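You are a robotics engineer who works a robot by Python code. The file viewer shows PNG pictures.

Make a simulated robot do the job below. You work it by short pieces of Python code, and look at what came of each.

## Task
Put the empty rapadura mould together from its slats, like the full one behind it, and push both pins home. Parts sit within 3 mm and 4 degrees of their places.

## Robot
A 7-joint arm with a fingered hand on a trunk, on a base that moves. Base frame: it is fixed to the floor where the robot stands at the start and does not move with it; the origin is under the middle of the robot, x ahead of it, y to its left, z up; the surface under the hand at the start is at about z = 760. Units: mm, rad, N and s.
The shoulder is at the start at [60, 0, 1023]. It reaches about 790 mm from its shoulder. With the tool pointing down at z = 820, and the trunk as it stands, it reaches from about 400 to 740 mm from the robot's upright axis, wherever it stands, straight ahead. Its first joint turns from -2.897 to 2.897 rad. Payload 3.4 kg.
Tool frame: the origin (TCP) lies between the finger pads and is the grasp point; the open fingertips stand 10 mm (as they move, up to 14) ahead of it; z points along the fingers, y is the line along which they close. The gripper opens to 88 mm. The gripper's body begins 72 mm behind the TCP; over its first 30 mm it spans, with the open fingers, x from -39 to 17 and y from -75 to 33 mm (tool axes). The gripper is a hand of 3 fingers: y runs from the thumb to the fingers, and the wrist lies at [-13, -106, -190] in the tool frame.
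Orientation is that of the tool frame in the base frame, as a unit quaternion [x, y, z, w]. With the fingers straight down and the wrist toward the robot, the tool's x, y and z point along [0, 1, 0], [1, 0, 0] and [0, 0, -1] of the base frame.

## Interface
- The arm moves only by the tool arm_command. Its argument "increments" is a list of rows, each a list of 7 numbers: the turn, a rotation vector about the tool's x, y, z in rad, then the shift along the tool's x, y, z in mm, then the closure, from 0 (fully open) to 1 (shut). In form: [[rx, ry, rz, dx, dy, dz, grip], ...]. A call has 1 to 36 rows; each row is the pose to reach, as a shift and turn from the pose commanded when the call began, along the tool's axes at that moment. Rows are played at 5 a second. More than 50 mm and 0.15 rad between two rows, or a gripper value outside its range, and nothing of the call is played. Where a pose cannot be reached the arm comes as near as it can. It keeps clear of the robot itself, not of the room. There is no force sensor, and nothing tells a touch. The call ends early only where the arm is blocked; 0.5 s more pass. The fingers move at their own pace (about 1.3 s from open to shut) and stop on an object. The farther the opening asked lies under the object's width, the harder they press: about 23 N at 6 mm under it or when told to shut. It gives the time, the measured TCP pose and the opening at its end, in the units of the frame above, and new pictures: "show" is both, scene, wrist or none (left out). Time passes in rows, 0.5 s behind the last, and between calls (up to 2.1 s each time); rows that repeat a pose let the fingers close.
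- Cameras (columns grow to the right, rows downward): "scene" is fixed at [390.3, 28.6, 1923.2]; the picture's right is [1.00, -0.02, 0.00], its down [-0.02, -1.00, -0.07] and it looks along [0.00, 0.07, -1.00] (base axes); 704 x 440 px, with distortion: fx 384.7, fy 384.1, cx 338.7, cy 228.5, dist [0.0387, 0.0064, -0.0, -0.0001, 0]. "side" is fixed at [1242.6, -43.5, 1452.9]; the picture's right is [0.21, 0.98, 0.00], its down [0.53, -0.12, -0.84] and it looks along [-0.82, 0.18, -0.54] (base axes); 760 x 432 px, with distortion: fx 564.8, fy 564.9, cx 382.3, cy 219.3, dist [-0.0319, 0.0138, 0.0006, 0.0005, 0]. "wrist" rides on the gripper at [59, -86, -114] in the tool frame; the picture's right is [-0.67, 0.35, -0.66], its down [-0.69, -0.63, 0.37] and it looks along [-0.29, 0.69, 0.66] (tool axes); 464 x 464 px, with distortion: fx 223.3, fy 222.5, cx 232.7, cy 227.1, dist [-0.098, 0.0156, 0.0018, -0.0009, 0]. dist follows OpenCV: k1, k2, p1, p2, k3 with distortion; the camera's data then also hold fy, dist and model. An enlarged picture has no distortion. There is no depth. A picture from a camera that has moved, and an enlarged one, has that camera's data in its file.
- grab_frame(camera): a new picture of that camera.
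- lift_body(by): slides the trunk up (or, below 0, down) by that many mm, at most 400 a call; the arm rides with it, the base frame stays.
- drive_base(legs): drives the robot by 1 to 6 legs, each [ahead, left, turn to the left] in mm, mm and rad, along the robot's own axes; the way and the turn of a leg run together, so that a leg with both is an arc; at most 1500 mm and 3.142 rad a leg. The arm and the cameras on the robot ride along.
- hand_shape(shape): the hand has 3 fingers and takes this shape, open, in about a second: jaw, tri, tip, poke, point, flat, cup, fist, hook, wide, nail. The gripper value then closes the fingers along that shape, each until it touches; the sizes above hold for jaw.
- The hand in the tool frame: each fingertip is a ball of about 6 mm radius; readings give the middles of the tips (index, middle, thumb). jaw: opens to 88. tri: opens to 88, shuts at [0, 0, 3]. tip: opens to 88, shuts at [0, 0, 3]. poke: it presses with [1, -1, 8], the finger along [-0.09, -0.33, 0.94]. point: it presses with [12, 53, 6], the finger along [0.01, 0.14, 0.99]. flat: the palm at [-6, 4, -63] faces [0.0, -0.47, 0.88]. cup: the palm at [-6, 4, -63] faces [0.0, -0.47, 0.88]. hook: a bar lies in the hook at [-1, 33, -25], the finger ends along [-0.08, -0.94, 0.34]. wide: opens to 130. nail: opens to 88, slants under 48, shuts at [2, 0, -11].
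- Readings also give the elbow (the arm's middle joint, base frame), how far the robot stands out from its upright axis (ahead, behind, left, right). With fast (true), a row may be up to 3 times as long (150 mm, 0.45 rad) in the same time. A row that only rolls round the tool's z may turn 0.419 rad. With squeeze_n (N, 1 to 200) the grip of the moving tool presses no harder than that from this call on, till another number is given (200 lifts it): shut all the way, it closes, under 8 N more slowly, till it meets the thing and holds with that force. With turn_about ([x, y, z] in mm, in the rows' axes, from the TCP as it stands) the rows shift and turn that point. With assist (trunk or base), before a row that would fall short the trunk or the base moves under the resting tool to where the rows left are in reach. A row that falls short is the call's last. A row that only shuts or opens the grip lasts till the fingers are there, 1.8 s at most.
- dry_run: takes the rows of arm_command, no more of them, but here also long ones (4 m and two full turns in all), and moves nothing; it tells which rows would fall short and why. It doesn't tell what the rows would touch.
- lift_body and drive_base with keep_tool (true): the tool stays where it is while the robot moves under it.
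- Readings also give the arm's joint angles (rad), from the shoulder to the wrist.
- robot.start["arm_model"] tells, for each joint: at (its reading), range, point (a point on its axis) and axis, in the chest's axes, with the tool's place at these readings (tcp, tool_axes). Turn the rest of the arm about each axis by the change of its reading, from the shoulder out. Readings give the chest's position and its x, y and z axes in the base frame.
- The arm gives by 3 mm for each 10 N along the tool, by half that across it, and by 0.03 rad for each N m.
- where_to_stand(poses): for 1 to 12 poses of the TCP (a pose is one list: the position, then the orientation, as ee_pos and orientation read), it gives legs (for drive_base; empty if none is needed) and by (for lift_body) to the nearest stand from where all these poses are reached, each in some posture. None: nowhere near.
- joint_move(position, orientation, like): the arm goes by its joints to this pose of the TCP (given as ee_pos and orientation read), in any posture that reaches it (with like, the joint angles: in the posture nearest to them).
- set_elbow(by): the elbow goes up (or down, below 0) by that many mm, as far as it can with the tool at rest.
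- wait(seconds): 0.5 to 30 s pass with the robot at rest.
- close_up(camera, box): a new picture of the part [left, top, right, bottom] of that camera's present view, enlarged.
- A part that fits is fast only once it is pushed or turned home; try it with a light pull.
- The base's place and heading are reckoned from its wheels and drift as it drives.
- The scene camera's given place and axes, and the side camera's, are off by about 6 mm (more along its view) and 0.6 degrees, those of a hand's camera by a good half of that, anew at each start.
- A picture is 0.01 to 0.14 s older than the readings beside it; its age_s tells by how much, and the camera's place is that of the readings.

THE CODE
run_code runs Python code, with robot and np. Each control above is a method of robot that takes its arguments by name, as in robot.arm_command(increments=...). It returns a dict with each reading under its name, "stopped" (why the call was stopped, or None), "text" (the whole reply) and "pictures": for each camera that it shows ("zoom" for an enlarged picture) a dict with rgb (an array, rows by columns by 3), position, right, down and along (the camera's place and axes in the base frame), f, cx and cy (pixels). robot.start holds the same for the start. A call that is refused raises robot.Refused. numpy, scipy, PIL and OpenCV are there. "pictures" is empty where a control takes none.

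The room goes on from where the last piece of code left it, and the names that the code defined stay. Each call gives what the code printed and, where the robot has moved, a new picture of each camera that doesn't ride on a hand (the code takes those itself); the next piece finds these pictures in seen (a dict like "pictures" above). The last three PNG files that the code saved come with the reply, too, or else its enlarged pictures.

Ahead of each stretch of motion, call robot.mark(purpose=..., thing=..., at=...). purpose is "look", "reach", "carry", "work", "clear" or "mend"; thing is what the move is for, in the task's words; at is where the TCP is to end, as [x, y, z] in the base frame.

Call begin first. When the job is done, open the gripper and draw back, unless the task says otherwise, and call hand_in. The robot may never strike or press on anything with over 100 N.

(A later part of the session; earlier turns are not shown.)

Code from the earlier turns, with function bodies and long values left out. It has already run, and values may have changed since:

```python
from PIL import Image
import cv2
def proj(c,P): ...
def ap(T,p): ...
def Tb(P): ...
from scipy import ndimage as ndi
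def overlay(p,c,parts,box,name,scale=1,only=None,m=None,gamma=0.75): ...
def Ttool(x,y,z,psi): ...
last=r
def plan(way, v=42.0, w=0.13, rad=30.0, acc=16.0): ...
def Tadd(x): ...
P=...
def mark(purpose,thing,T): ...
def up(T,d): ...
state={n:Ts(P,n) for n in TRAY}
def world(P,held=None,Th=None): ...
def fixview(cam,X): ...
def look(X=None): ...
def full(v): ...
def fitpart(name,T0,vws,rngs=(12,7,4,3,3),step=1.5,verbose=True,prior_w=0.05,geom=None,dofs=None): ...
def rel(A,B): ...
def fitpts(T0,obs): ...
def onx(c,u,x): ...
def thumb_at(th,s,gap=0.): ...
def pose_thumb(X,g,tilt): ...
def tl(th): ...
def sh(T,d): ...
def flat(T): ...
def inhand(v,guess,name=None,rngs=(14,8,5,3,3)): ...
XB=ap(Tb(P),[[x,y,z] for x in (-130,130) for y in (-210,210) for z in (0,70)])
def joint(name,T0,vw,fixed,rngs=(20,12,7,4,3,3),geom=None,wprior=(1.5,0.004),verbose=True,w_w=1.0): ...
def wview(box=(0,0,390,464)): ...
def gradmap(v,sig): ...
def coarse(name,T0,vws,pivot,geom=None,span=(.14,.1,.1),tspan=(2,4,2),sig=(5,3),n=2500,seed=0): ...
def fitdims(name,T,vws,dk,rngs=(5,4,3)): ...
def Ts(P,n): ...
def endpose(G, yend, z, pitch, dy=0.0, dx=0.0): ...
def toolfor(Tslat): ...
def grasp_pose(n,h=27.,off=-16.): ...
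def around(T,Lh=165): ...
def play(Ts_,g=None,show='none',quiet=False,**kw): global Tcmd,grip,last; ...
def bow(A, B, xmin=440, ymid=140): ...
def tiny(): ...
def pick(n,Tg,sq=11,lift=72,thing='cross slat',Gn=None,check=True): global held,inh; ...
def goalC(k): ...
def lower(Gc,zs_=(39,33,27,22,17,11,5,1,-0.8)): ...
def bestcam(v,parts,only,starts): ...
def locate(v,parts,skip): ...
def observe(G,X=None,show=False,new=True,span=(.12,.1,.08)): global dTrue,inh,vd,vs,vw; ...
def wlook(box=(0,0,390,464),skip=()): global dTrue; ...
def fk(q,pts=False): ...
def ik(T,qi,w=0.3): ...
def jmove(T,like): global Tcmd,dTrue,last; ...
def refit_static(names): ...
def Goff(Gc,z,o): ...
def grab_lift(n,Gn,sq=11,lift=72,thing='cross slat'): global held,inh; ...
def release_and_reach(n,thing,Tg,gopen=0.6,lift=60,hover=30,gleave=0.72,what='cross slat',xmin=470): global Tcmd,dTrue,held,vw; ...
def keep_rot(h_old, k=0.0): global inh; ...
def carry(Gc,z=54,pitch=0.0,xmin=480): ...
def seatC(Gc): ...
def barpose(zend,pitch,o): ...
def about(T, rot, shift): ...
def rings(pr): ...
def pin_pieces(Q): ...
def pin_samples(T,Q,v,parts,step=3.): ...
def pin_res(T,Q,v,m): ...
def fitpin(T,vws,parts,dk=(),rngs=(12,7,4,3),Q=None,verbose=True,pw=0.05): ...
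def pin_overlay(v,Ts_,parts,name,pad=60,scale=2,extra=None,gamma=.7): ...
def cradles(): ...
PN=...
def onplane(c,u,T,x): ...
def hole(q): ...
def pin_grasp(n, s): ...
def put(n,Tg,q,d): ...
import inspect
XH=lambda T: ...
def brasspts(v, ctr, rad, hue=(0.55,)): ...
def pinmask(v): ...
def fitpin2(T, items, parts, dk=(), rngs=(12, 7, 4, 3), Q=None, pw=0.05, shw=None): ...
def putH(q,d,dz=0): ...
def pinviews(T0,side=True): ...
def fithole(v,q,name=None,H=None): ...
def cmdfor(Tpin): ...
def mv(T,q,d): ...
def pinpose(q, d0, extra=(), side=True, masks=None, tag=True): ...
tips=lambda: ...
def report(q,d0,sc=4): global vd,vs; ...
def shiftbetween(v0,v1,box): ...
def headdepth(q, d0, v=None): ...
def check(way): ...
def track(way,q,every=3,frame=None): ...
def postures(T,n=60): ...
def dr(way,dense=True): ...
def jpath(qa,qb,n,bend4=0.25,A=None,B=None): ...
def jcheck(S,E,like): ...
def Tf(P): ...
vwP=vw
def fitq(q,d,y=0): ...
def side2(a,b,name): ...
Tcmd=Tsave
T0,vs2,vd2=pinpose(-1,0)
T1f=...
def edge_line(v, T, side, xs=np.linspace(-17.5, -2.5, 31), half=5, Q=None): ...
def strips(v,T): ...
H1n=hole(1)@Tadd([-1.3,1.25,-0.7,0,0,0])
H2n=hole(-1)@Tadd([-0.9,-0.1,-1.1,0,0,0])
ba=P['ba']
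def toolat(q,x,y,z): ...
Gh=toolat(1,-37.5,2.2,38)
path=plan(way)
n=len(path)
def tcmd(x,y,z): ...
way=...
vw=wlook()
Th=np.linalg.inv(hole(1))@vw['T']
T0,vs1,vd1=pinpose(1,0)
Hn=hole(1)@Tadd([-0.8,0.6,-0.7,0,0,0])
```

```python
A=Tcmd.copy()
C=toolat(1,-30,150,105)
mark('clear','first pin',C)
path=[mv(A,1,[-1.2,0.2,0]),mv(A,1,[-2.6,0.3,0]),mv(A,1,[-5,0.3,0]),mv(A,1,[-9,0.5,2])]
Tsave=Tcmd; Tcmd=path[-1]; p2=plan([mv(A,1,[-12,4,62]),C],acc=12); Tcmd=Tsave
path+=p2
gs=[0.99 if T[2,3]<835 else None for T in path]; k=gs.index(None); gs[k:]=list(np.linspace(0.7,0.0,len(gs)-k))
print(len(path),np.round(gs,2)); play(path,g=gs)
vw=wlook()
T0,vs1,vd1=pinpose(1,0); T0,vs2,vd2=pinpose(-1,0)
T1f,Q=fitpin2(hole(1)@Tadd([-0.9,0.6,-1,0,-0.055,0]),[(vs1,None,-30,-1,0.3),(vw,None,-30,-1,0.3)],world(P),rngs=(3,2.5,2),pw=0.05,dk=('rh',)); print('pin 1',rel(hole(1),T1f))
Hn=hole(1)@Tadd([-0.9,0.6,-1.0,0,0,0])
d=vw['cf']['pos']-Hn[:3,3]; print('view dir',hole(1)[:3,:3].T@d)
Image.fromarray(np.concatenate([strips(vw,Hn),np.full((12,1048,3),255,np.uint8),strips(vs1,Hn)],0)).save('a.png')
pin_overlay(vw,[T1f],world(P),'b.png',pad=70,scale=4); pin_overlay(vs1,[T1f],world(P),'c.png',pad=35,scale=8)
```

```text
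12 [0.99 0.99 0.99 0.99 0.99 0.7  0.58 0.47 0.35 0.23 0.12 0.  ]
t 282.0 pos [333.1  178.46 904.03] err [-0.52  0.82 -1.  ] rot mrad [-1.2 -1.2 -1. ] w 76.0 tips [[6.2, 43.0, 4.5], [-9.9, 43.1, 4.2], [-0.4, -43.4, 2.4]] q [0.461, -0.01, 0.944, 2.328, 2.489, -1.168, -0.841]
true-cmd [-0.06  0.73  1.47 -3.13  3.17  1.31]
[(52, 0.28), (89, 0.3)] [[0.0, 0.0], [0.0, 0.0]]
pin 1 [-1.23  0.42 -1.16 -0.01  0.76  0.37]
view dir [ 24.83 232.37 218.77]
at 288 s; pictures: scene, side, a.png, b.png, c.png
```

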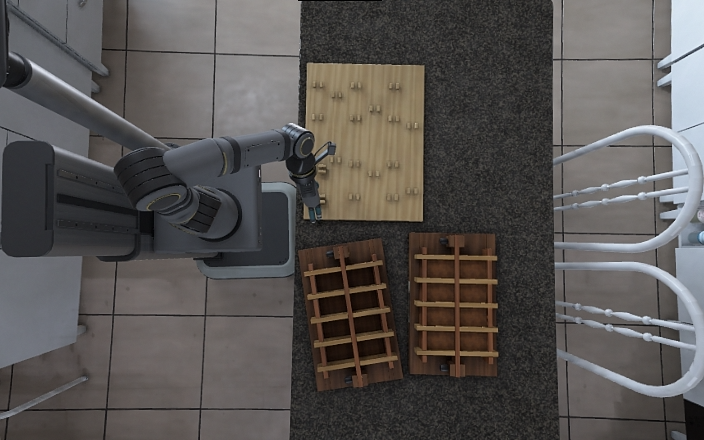

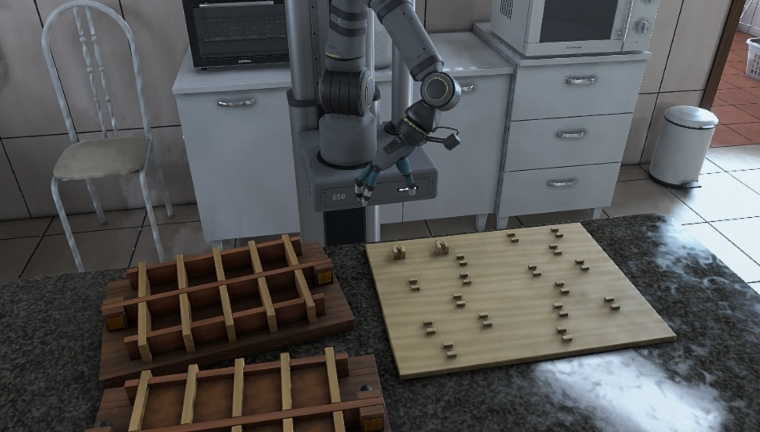

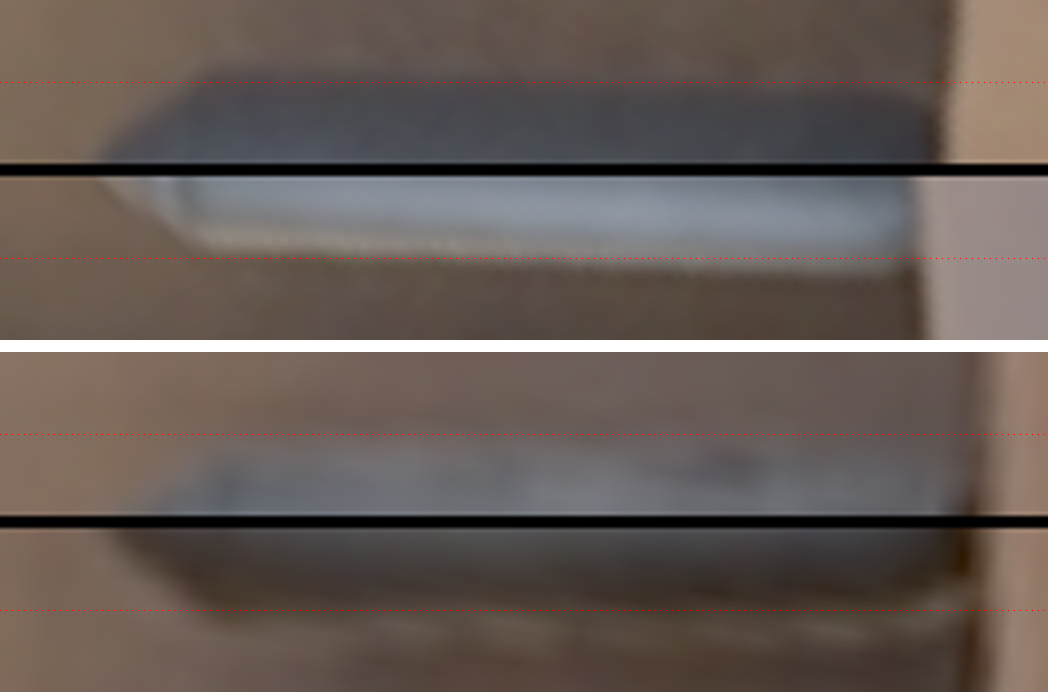

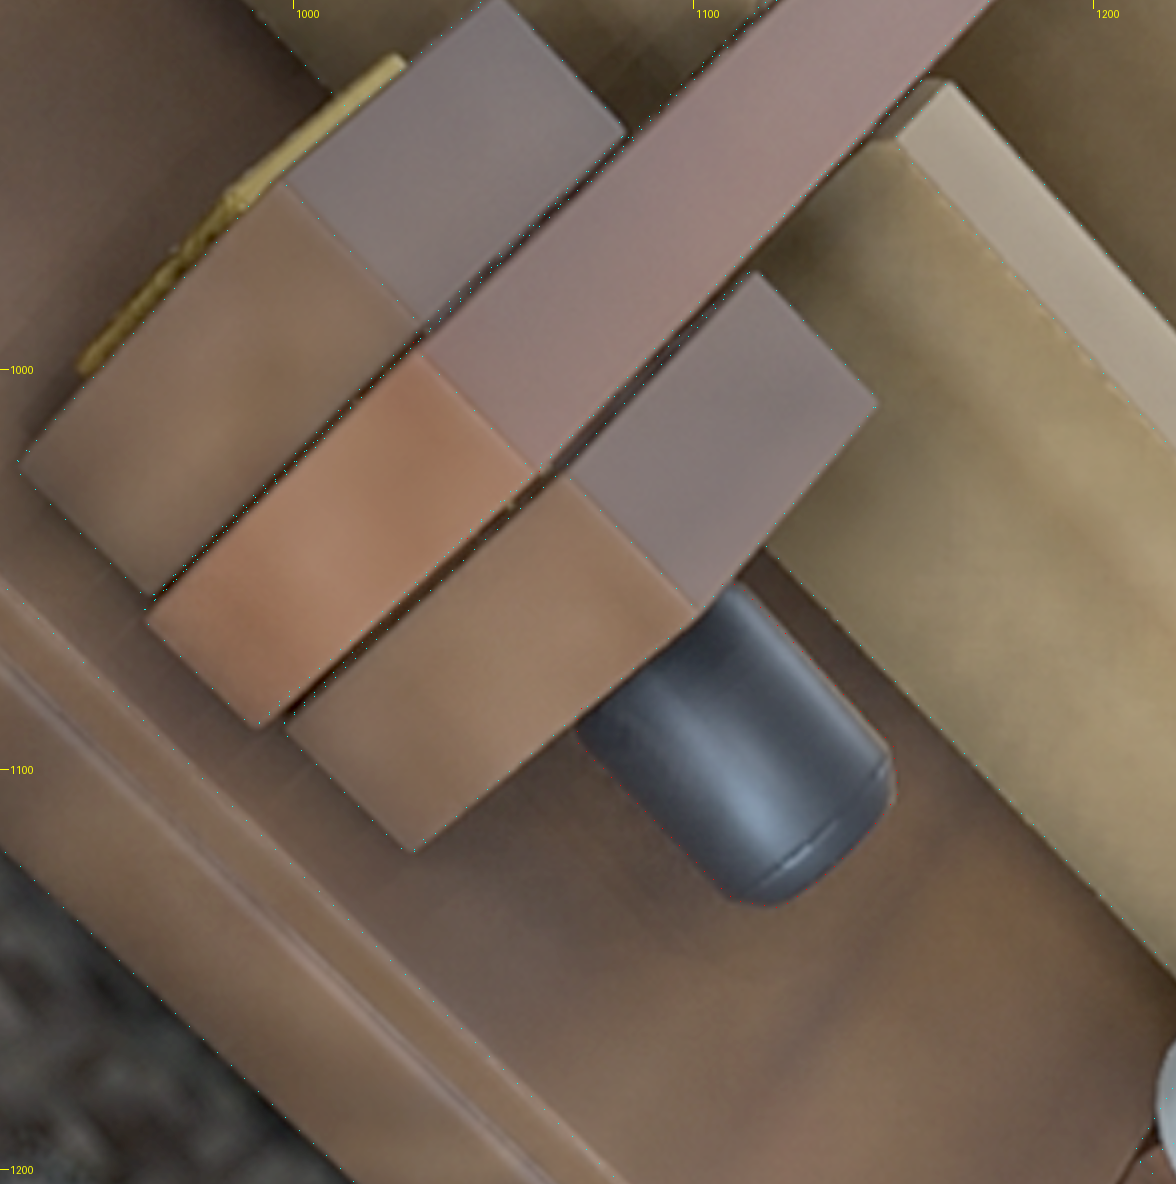

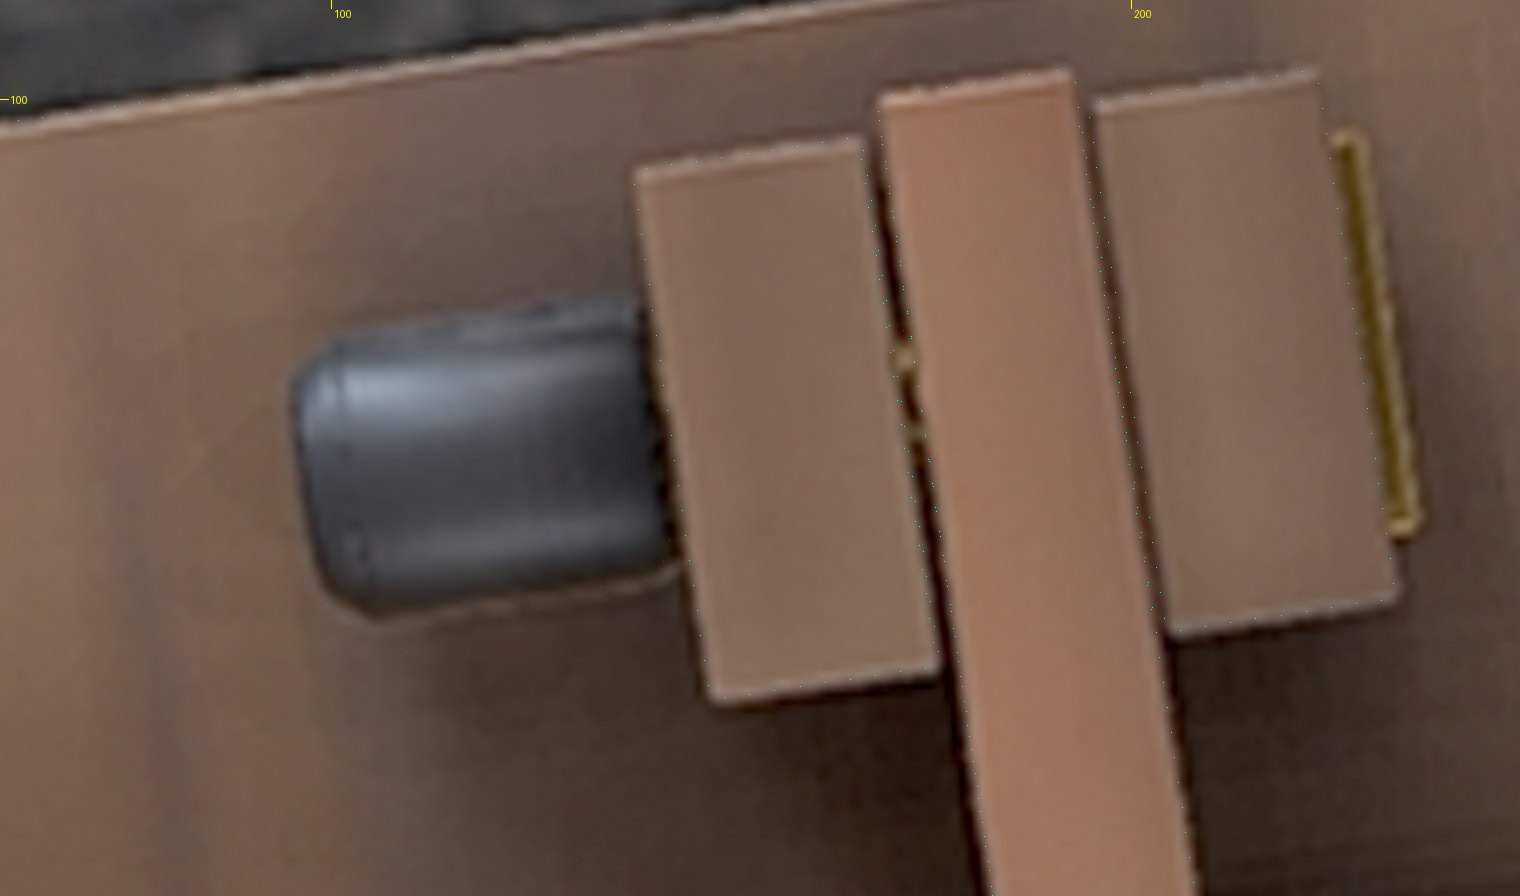

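```python
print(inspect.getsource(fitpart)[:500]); print(list(state.keys()))
vS=fixview('scene',XB); vD=fixview('side',XB)
W_=world(P)
goals={}
for n in state:
    T=state[n]; 
    print(n,rel(Tb(P),T).round(1))
def whole(v,name,scale):
    u=proj(v['cf'],XB); lo=u.min(0)-30; hi=u.max(0)+30
    overlay(v['p'],v['cf'],W_,[int(lo[0]),int(lo[1]),int(hi[0]),int(hi[1])],name,scale=scale)
whole(vS,'a.png',1.3); whole(vD,'b.png',0.9)
T0,vs2,vd2=pinpose(-1,0)
Image.fromarray(np.concatenate([strips(vs2,H2n),np.full((12,1048,3),255,np.uint8),strips(vs1,Hn)],0)).save('c.png')
```

```text
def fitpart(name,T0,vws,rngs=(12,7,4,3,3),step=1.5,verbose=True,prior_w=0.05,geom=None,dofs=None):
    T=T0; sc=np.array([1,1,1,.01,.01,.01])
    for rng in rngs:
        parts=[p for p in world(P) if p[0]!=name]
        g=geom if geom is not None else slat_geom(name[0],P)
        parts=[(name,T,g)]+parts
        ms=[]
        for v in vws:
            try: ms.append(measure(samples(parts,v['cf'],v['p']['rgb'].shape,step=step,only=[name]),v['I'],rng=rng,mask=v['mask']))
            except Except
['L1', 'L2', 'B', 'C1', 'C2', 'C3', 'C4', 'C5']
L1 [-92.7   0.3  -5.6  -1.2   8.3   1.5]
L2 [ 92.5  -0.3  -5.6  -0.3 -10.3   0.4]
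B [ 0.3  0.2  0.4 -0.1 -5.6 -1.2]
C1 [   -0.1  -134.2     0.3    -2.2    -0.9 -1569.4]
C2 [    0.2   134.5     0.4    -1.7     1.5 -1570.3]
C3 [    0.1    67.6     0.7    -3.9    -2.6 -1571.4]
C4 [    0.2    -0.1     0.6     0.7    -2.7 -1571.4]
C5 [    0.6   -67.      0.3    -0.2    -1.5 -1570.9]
at 294 s; pictures: a.png, b.png, c.png
```

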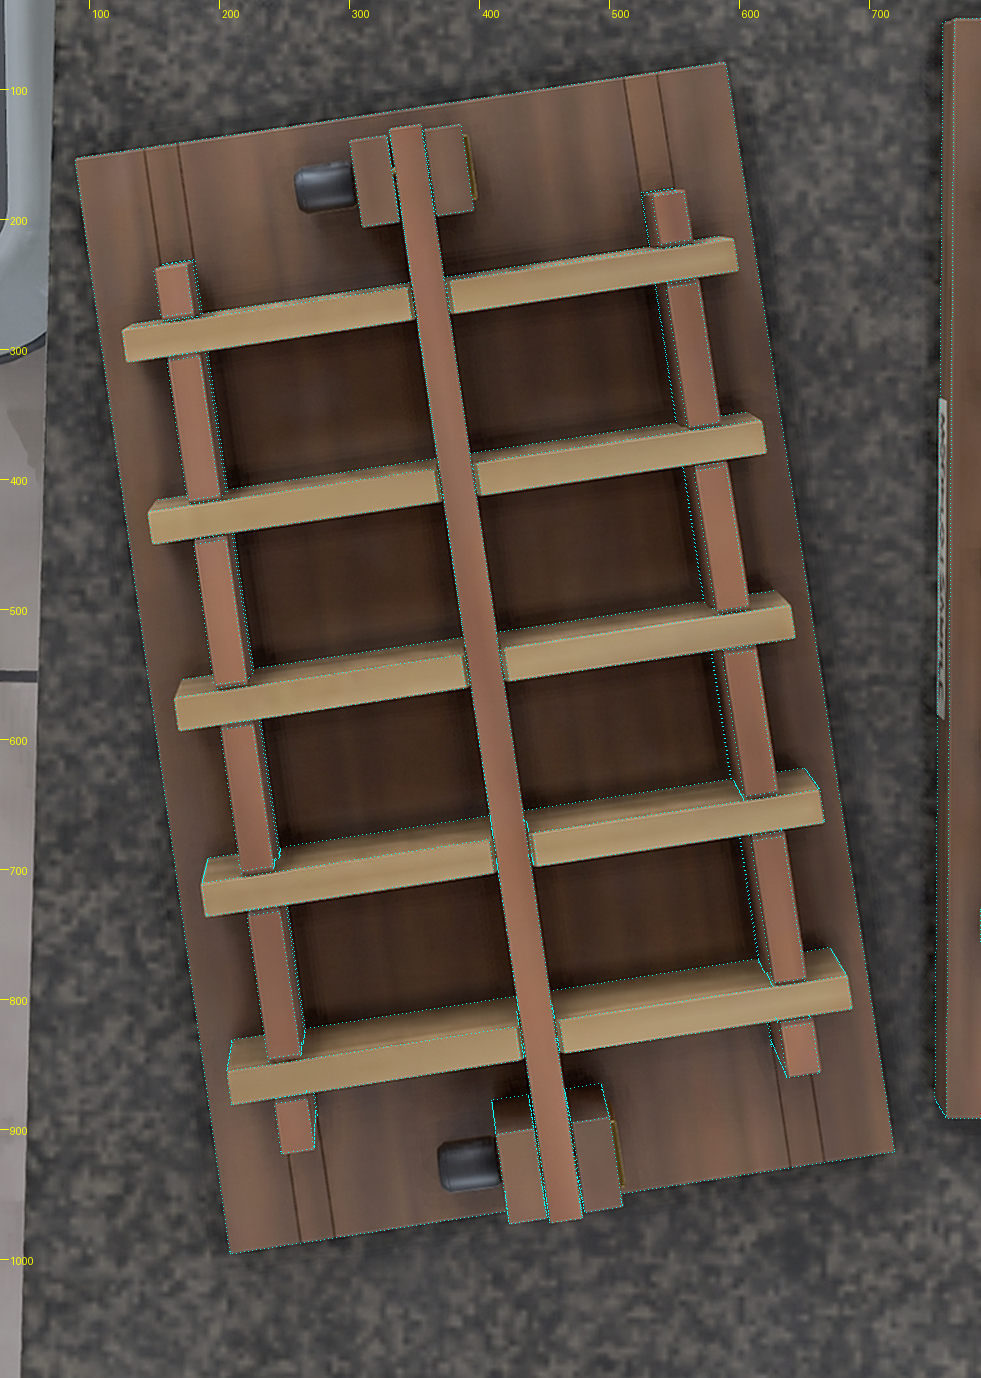

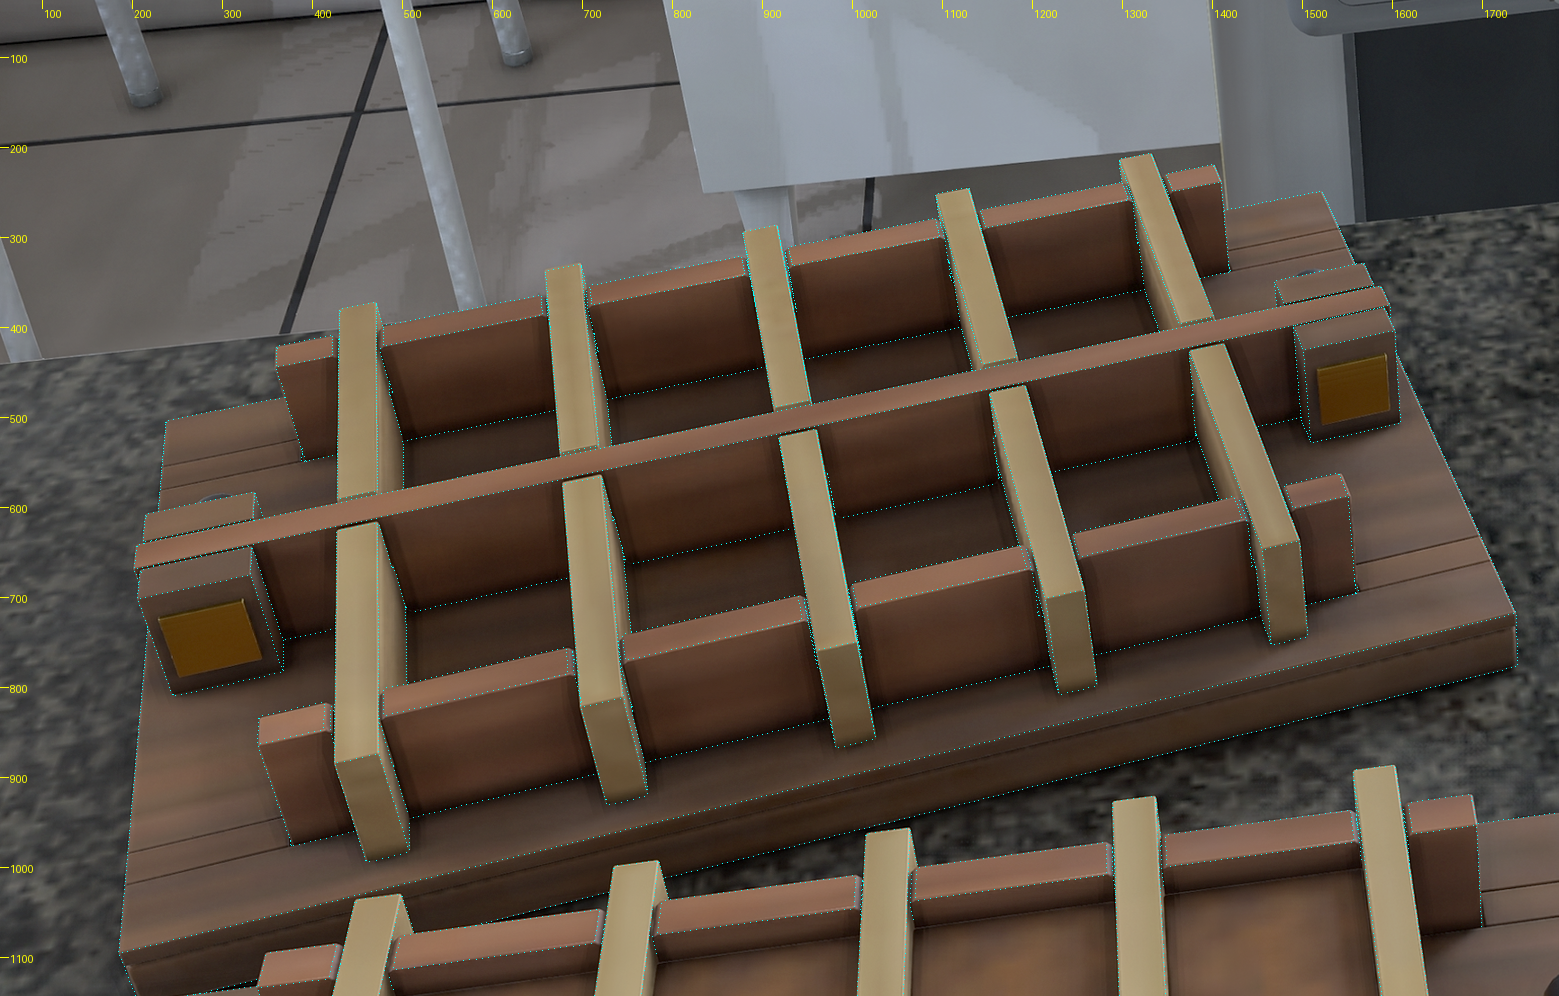

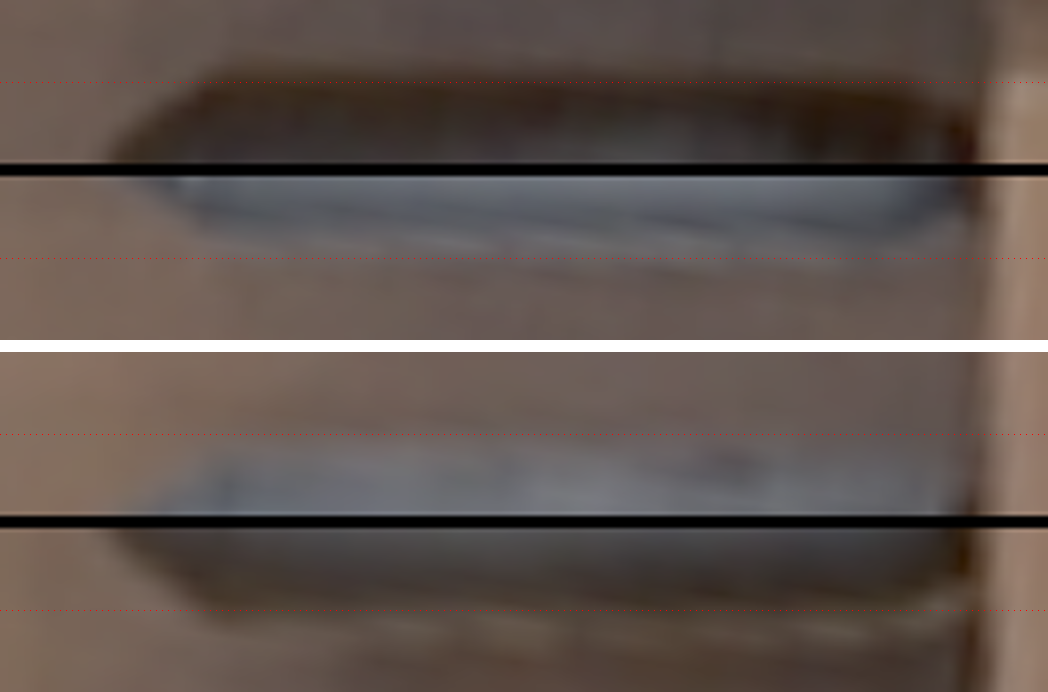

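Request:
hand_in()

```text
Handed in.
```

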